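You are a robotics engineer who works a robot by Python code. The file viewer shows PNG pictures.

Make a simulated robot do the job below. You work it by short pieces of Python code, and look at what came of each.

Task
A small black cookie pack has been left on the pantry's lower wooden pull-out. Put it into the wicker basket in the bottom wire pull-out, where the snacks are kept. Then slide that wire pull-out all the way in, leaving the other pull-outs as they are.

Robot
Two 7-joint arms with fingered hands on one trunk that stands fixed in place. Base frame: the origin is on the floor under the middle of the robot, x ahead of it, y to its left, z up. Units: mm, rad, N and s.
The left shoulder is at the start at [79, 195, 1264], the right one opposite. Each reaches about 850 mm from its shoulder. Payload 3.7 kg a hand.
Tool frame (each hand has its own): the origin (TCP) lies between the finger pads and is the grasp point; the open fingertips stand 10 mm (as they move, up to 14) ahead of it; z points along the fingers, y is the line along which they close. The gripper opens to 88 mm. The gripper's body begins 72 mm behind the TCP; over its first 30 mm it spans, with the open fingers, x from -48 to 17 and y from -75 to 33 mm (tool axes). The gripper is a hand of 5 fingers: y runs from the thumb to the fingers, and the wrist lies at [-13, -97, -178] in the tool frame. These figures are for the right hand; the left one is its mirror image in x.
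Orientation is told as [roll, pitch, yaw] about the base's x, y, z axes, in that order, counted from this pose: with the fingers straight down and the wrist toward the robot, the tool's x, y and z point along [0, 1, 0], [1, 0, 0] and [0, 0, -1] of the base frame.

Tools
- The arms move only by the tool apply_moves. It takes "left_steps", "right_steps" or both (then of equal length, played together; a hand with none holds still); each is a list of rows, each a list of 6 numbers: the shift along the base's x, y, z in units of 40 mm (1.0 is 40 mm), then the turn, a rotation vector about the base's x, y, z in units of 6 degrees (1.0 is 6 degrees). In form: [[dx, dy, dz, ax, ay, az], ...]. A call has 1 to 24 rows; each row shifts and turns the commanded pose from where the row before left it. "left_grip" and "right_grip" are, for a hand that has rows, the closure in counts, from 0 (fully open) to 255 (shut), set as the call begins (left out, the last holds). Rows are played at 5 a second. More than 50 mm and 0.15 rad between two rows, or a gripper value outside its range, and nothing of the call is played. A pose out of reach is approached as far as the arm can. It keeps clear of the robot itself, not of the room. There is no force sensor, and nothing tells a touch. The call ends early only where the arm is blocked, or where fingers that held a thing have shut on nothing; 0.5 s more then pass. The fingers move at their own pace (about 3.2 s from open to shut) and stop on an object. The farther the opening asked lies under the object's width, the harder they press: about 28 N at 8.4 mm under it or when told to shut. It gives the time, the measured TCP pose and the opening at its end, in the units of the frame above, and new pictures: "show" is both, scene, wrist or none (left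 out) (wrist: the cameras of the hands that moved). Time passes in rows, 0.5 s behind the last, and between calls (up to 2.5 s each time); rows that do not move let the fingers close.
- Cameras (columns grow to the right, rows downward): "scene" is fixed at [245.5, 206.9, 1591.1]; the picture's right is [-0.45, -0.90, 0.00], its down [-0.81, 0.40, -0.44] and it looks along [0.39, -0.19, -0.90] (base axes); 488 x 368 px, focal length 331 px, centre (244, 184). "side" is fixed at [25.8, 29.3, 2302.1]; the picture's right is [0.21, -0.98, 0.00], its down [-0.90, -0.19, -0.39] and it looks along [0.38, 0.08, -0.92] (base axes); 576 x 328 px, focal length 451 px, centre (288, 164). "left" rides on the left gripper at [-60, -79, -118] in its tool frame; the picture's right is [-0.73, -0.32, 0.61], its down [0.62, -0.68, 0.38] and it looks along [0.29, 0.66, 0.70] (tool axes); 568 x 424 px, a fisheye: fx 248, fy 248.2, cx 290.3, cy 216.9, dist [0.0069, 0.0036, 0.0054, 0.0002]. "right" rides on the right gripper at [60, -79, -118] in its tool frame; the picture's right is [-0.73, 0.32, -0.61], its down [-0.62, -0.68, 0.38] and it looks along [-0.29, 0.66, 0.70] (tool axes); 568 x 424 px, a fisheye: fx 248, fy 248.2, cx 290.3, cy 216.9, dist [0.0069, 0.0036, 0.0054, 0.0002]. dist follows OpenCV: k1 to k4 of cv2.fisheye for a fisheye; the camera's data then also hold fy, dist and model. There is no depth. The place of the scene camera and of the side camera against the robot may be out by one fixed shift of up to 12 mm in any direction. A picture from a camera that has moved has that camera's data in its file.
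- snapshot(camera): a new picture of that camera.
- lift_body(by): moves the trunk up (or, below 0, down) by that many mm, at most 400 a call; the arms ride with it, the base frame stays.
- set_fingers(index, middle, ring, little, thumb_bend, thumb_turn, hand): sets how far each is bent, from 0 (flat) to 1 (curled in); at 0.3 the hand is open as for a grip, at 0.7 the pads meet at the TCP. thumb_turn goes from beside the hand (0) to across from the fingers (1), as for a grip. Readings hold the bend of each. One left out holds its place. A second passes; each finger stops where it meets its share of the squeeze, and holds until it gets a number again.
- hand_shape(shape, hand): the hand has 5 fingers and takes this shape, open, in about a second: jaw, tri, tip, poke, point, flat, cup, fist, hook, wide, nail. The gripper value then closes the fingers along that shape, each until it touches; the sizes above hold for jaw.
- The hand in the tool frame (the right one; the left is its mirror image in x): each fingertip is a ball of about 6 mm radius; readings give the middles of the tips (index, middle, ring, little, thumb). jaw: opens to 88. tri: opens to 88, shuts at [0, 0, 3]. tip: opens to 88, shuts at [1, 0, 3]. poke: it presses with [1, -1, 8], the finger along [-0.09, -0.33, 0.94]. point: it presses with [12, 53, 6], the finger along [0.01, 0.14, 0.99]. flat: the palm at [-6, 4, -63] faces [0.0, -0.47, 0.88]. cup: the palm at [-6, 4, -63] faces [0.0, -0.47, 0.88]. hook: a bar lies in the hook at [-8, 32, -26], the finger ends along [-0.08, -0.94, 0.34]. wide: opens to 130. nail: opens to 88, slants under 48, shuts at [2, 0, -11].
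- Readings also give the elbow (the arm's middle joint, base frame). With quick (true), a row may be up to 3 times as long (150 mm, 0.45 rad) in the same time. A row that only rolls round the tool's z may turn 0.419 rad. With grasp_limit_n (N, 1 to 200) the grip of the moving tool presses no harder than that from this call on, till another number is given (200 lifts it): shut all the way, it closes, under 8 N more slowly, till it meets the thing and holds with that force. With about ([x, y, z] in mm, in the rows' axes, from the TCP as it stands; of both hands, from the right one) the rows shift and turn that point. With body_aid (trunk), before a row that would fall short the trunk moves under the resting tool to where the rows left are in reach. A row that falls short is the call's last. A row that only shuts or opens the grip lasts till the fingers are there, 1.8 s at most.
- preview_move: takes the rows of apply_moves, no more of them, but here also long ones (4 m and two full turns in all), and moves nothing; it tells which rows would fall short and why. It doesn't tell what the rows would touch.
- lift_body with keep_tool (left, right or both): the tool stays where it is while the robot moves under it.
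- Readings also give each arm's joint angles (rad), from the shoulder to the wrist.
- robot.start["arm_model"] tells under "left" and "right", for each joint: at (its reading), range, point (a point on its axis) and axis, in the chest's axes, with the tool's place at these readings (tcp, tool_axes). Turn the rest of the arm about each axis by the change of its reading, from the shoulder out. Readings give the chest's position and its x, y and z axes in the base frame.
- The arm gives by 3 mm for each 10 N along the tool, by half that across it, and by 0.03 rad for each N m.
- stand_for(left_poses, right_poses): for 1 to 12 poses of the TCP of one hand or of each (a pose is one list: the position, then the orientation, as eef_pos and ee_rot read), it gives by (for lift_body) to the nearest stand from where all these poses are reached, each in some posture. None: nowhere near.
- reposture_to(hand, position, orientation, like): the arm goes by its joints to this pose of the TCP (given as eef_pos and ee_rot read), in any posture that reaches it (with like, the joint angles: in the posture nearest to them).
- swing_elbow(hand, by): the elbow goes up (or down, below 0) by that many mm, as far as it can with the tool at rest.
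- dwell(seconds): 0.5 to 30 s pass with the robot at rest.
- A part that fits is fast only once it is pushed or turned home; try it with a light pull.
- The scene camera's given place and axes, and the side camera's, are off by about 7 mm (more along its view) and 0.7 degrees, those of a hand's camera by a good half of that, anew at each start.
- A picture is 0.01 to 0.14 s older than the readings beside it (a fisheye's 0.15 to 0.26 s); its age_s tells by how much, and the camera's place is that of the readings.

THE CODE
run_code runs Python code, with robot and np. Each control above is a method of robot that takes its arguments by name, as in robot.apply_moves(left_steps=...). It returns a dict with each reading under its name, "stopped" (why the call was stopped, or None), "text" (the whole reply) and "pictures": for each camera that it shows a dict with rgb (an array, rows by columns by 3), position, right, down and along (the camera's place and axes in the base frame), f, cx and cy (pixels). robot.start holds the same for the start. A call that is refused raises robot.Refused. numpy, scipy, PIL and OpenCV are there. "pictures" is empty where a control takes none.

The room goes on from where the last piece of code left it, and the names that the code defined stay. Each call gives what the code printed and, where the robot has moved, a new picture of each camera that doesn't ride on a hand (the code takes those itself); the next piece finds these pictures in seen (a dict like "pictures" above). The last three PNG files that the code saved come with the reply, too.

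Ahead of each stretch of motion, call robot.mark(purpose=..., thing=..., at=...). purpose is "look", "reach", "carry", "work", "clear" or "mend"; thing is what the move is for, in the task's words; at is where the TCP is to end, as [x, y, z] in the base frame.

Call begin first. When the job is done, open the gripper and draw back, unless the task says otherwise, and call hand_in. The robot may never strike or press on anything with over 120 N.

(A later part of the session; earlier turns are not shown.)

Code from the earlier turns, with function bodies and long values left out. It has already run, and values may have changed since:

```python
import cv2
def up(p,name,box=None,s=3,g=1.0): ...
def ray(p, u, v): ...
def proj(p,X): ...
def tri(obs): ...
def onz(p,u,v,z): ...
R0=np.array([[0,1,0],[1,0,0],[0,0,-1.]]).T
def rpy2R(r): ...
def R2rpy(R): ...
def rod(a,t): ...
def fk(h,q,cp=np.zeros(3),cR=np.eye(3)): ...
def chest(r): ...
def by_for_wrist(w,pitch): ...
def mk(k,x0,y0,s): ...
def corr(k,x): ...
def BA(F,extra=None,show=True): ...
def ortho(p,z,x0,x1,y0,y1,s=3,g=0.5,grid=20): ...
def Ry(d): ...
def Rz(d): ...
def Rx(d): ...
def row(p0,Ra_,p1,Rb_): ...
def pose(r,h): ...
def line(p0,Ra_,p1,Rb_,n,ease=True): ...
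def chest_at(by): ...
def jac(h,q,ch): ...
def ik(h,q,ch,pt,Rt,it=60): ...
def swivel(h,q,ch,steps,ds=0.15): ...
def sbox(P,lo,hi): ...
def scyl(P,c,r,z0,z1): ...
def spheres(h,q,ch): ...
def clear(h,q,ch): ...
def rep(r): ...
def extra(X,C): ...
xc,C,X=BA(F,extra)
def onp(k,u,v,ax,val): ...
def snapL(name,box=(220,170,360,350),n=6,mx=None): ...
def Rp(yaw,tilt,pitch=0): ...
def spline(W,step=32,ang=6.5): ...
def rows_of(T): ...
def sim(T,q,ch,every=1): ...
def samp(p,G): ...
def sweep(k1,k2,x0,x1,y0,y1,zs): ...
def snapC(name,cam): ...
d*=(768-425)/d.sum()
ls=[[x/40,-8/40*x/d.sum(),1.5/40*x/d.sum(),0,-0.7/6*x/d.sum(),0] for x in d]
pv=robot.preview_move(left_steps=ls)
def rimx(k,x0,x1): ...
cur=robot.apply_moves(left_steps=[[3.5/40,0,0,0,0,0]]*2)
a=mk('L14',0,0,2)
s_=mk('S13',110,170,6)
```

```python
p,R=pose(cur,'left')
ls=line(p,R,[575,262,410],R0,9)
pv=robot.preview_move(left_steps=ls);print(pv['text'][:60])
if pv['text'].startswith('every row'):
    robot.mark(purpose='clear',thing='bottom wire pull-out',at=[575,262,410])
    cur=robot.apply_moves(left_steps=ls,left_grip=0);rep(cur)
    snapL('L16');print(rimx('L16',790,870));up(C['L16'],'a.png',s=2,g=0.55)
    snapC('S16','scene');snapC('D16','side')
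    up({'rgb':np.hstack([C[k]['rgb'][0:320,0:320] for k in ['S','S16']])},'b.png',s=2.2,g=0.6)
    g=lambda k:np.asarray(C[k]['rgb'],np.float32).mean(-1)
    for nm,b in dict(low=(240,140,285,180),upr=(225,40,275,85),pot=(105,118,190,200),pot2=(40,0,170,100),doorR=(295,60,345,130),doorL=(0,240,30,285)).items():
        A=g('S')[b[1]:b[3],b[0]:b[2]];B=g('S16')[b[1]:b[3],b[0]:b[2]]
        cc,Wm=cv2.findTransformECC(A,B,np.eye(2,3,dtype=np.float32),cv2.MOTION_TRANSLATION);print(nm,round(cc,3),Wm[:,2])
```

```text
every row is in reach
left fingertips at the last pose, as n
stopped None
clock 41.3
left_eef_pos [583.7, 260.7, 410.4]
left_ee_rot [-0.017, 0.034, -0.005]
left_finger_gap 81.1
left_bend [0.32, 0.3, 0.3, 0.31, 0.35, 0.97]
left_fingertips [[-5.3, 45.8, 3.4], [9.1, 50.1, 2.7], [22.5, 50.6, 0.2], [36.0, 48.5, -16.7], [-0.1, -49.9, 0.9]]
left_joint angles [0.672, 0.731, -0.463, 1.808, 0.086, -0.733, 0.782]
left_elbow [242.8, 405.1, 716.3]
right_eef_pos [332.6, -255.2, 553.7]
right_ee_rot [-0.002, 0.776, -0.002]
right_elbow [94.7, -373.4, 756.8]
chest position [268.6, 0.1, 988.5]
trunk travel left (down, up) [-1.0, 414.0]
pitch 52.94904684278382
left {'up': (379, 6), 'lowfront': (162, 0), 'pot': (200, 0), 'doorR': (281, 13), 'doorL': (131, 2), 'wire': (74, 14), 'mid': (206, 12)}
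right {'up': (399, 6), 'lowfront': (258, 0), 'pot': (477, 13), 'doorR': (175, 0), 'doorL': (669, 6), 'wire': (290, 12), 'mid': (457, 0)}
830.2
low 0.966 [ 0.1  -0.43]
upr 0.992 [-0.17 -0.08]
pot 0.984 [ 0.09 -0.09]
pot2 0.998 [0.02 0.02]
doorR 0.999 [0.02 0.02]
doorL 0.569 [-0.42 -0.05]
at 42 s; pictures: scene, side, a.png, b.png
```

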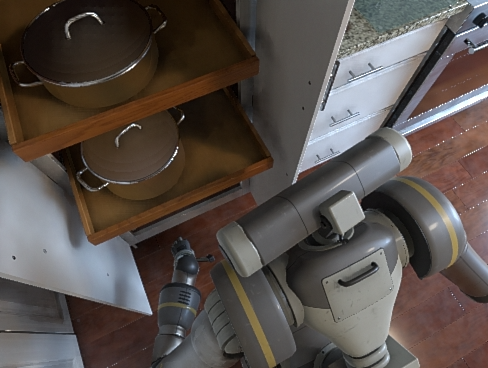

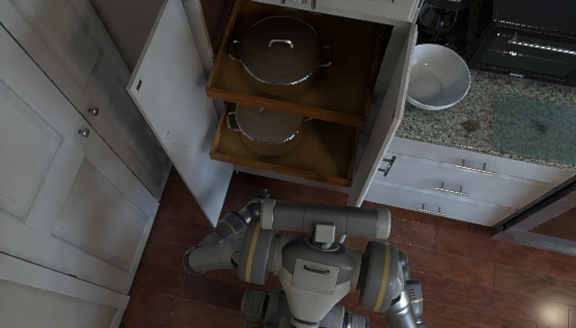

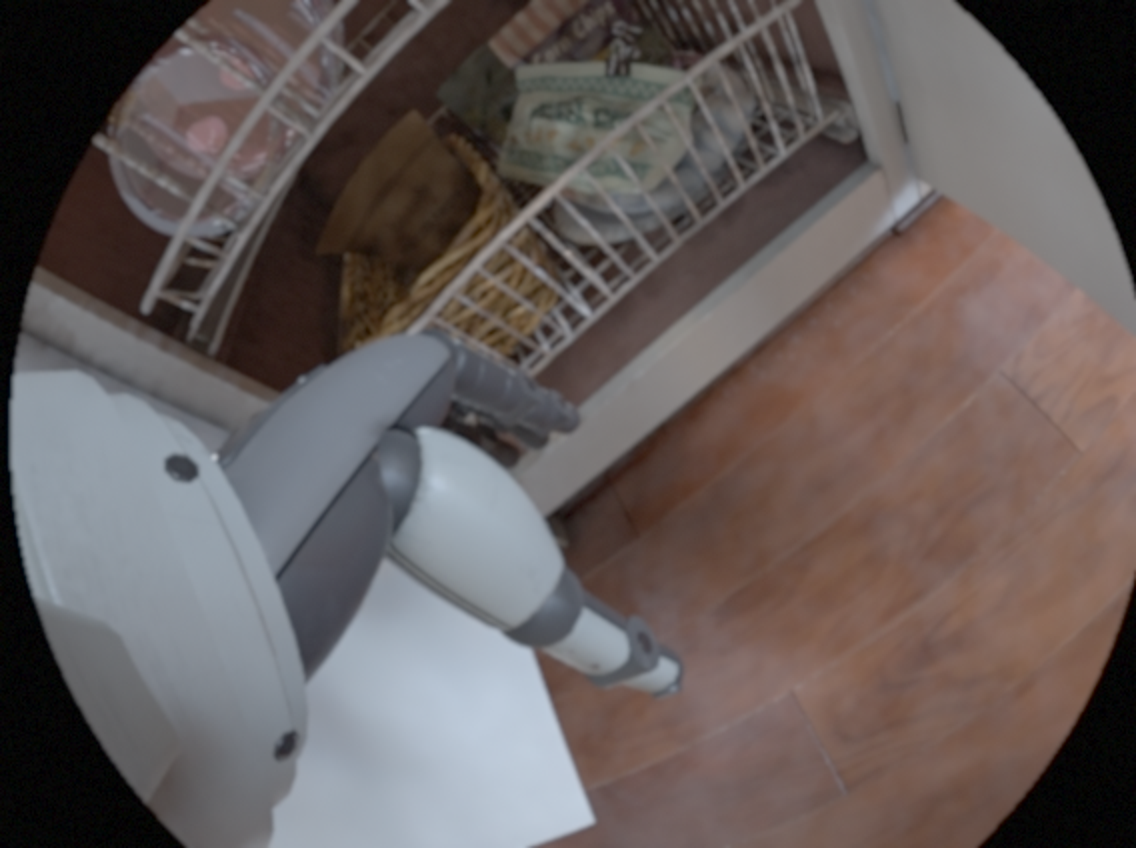

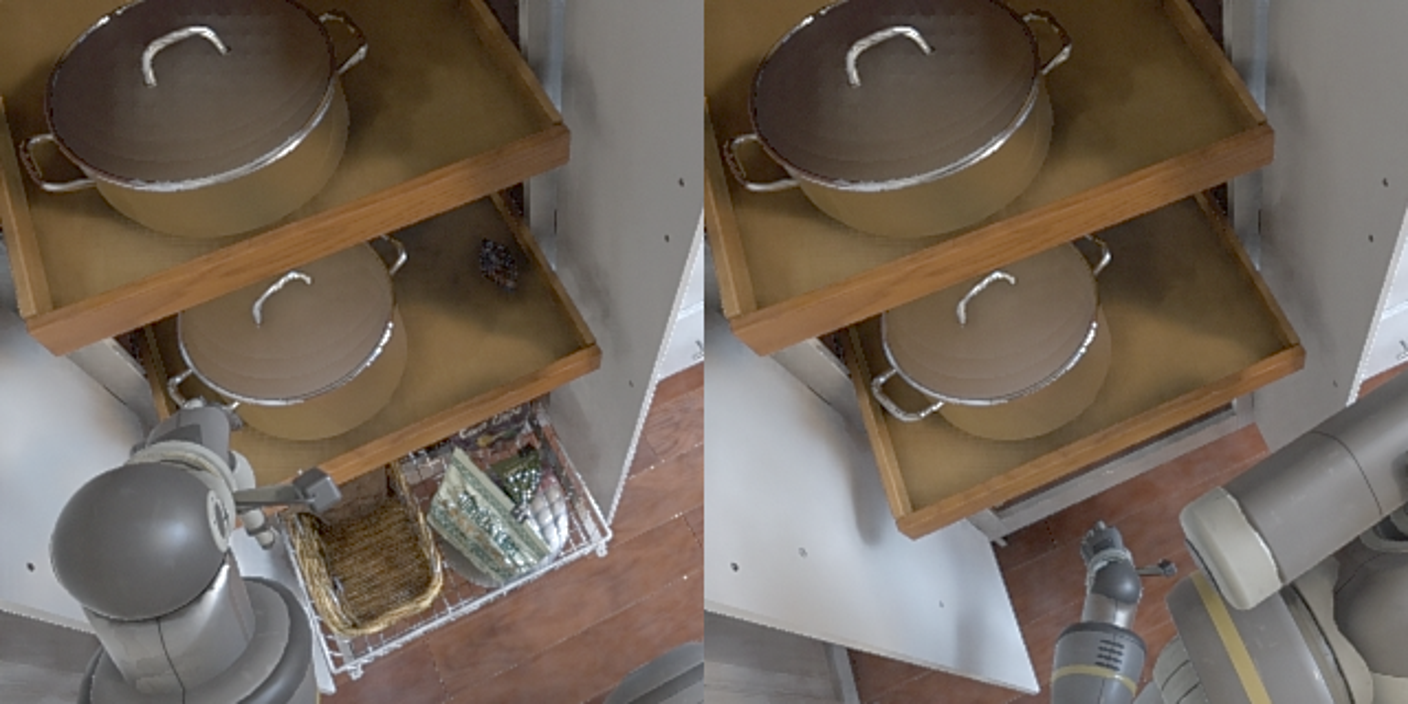

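Request:
hand_in()

```text
Handed in.
```

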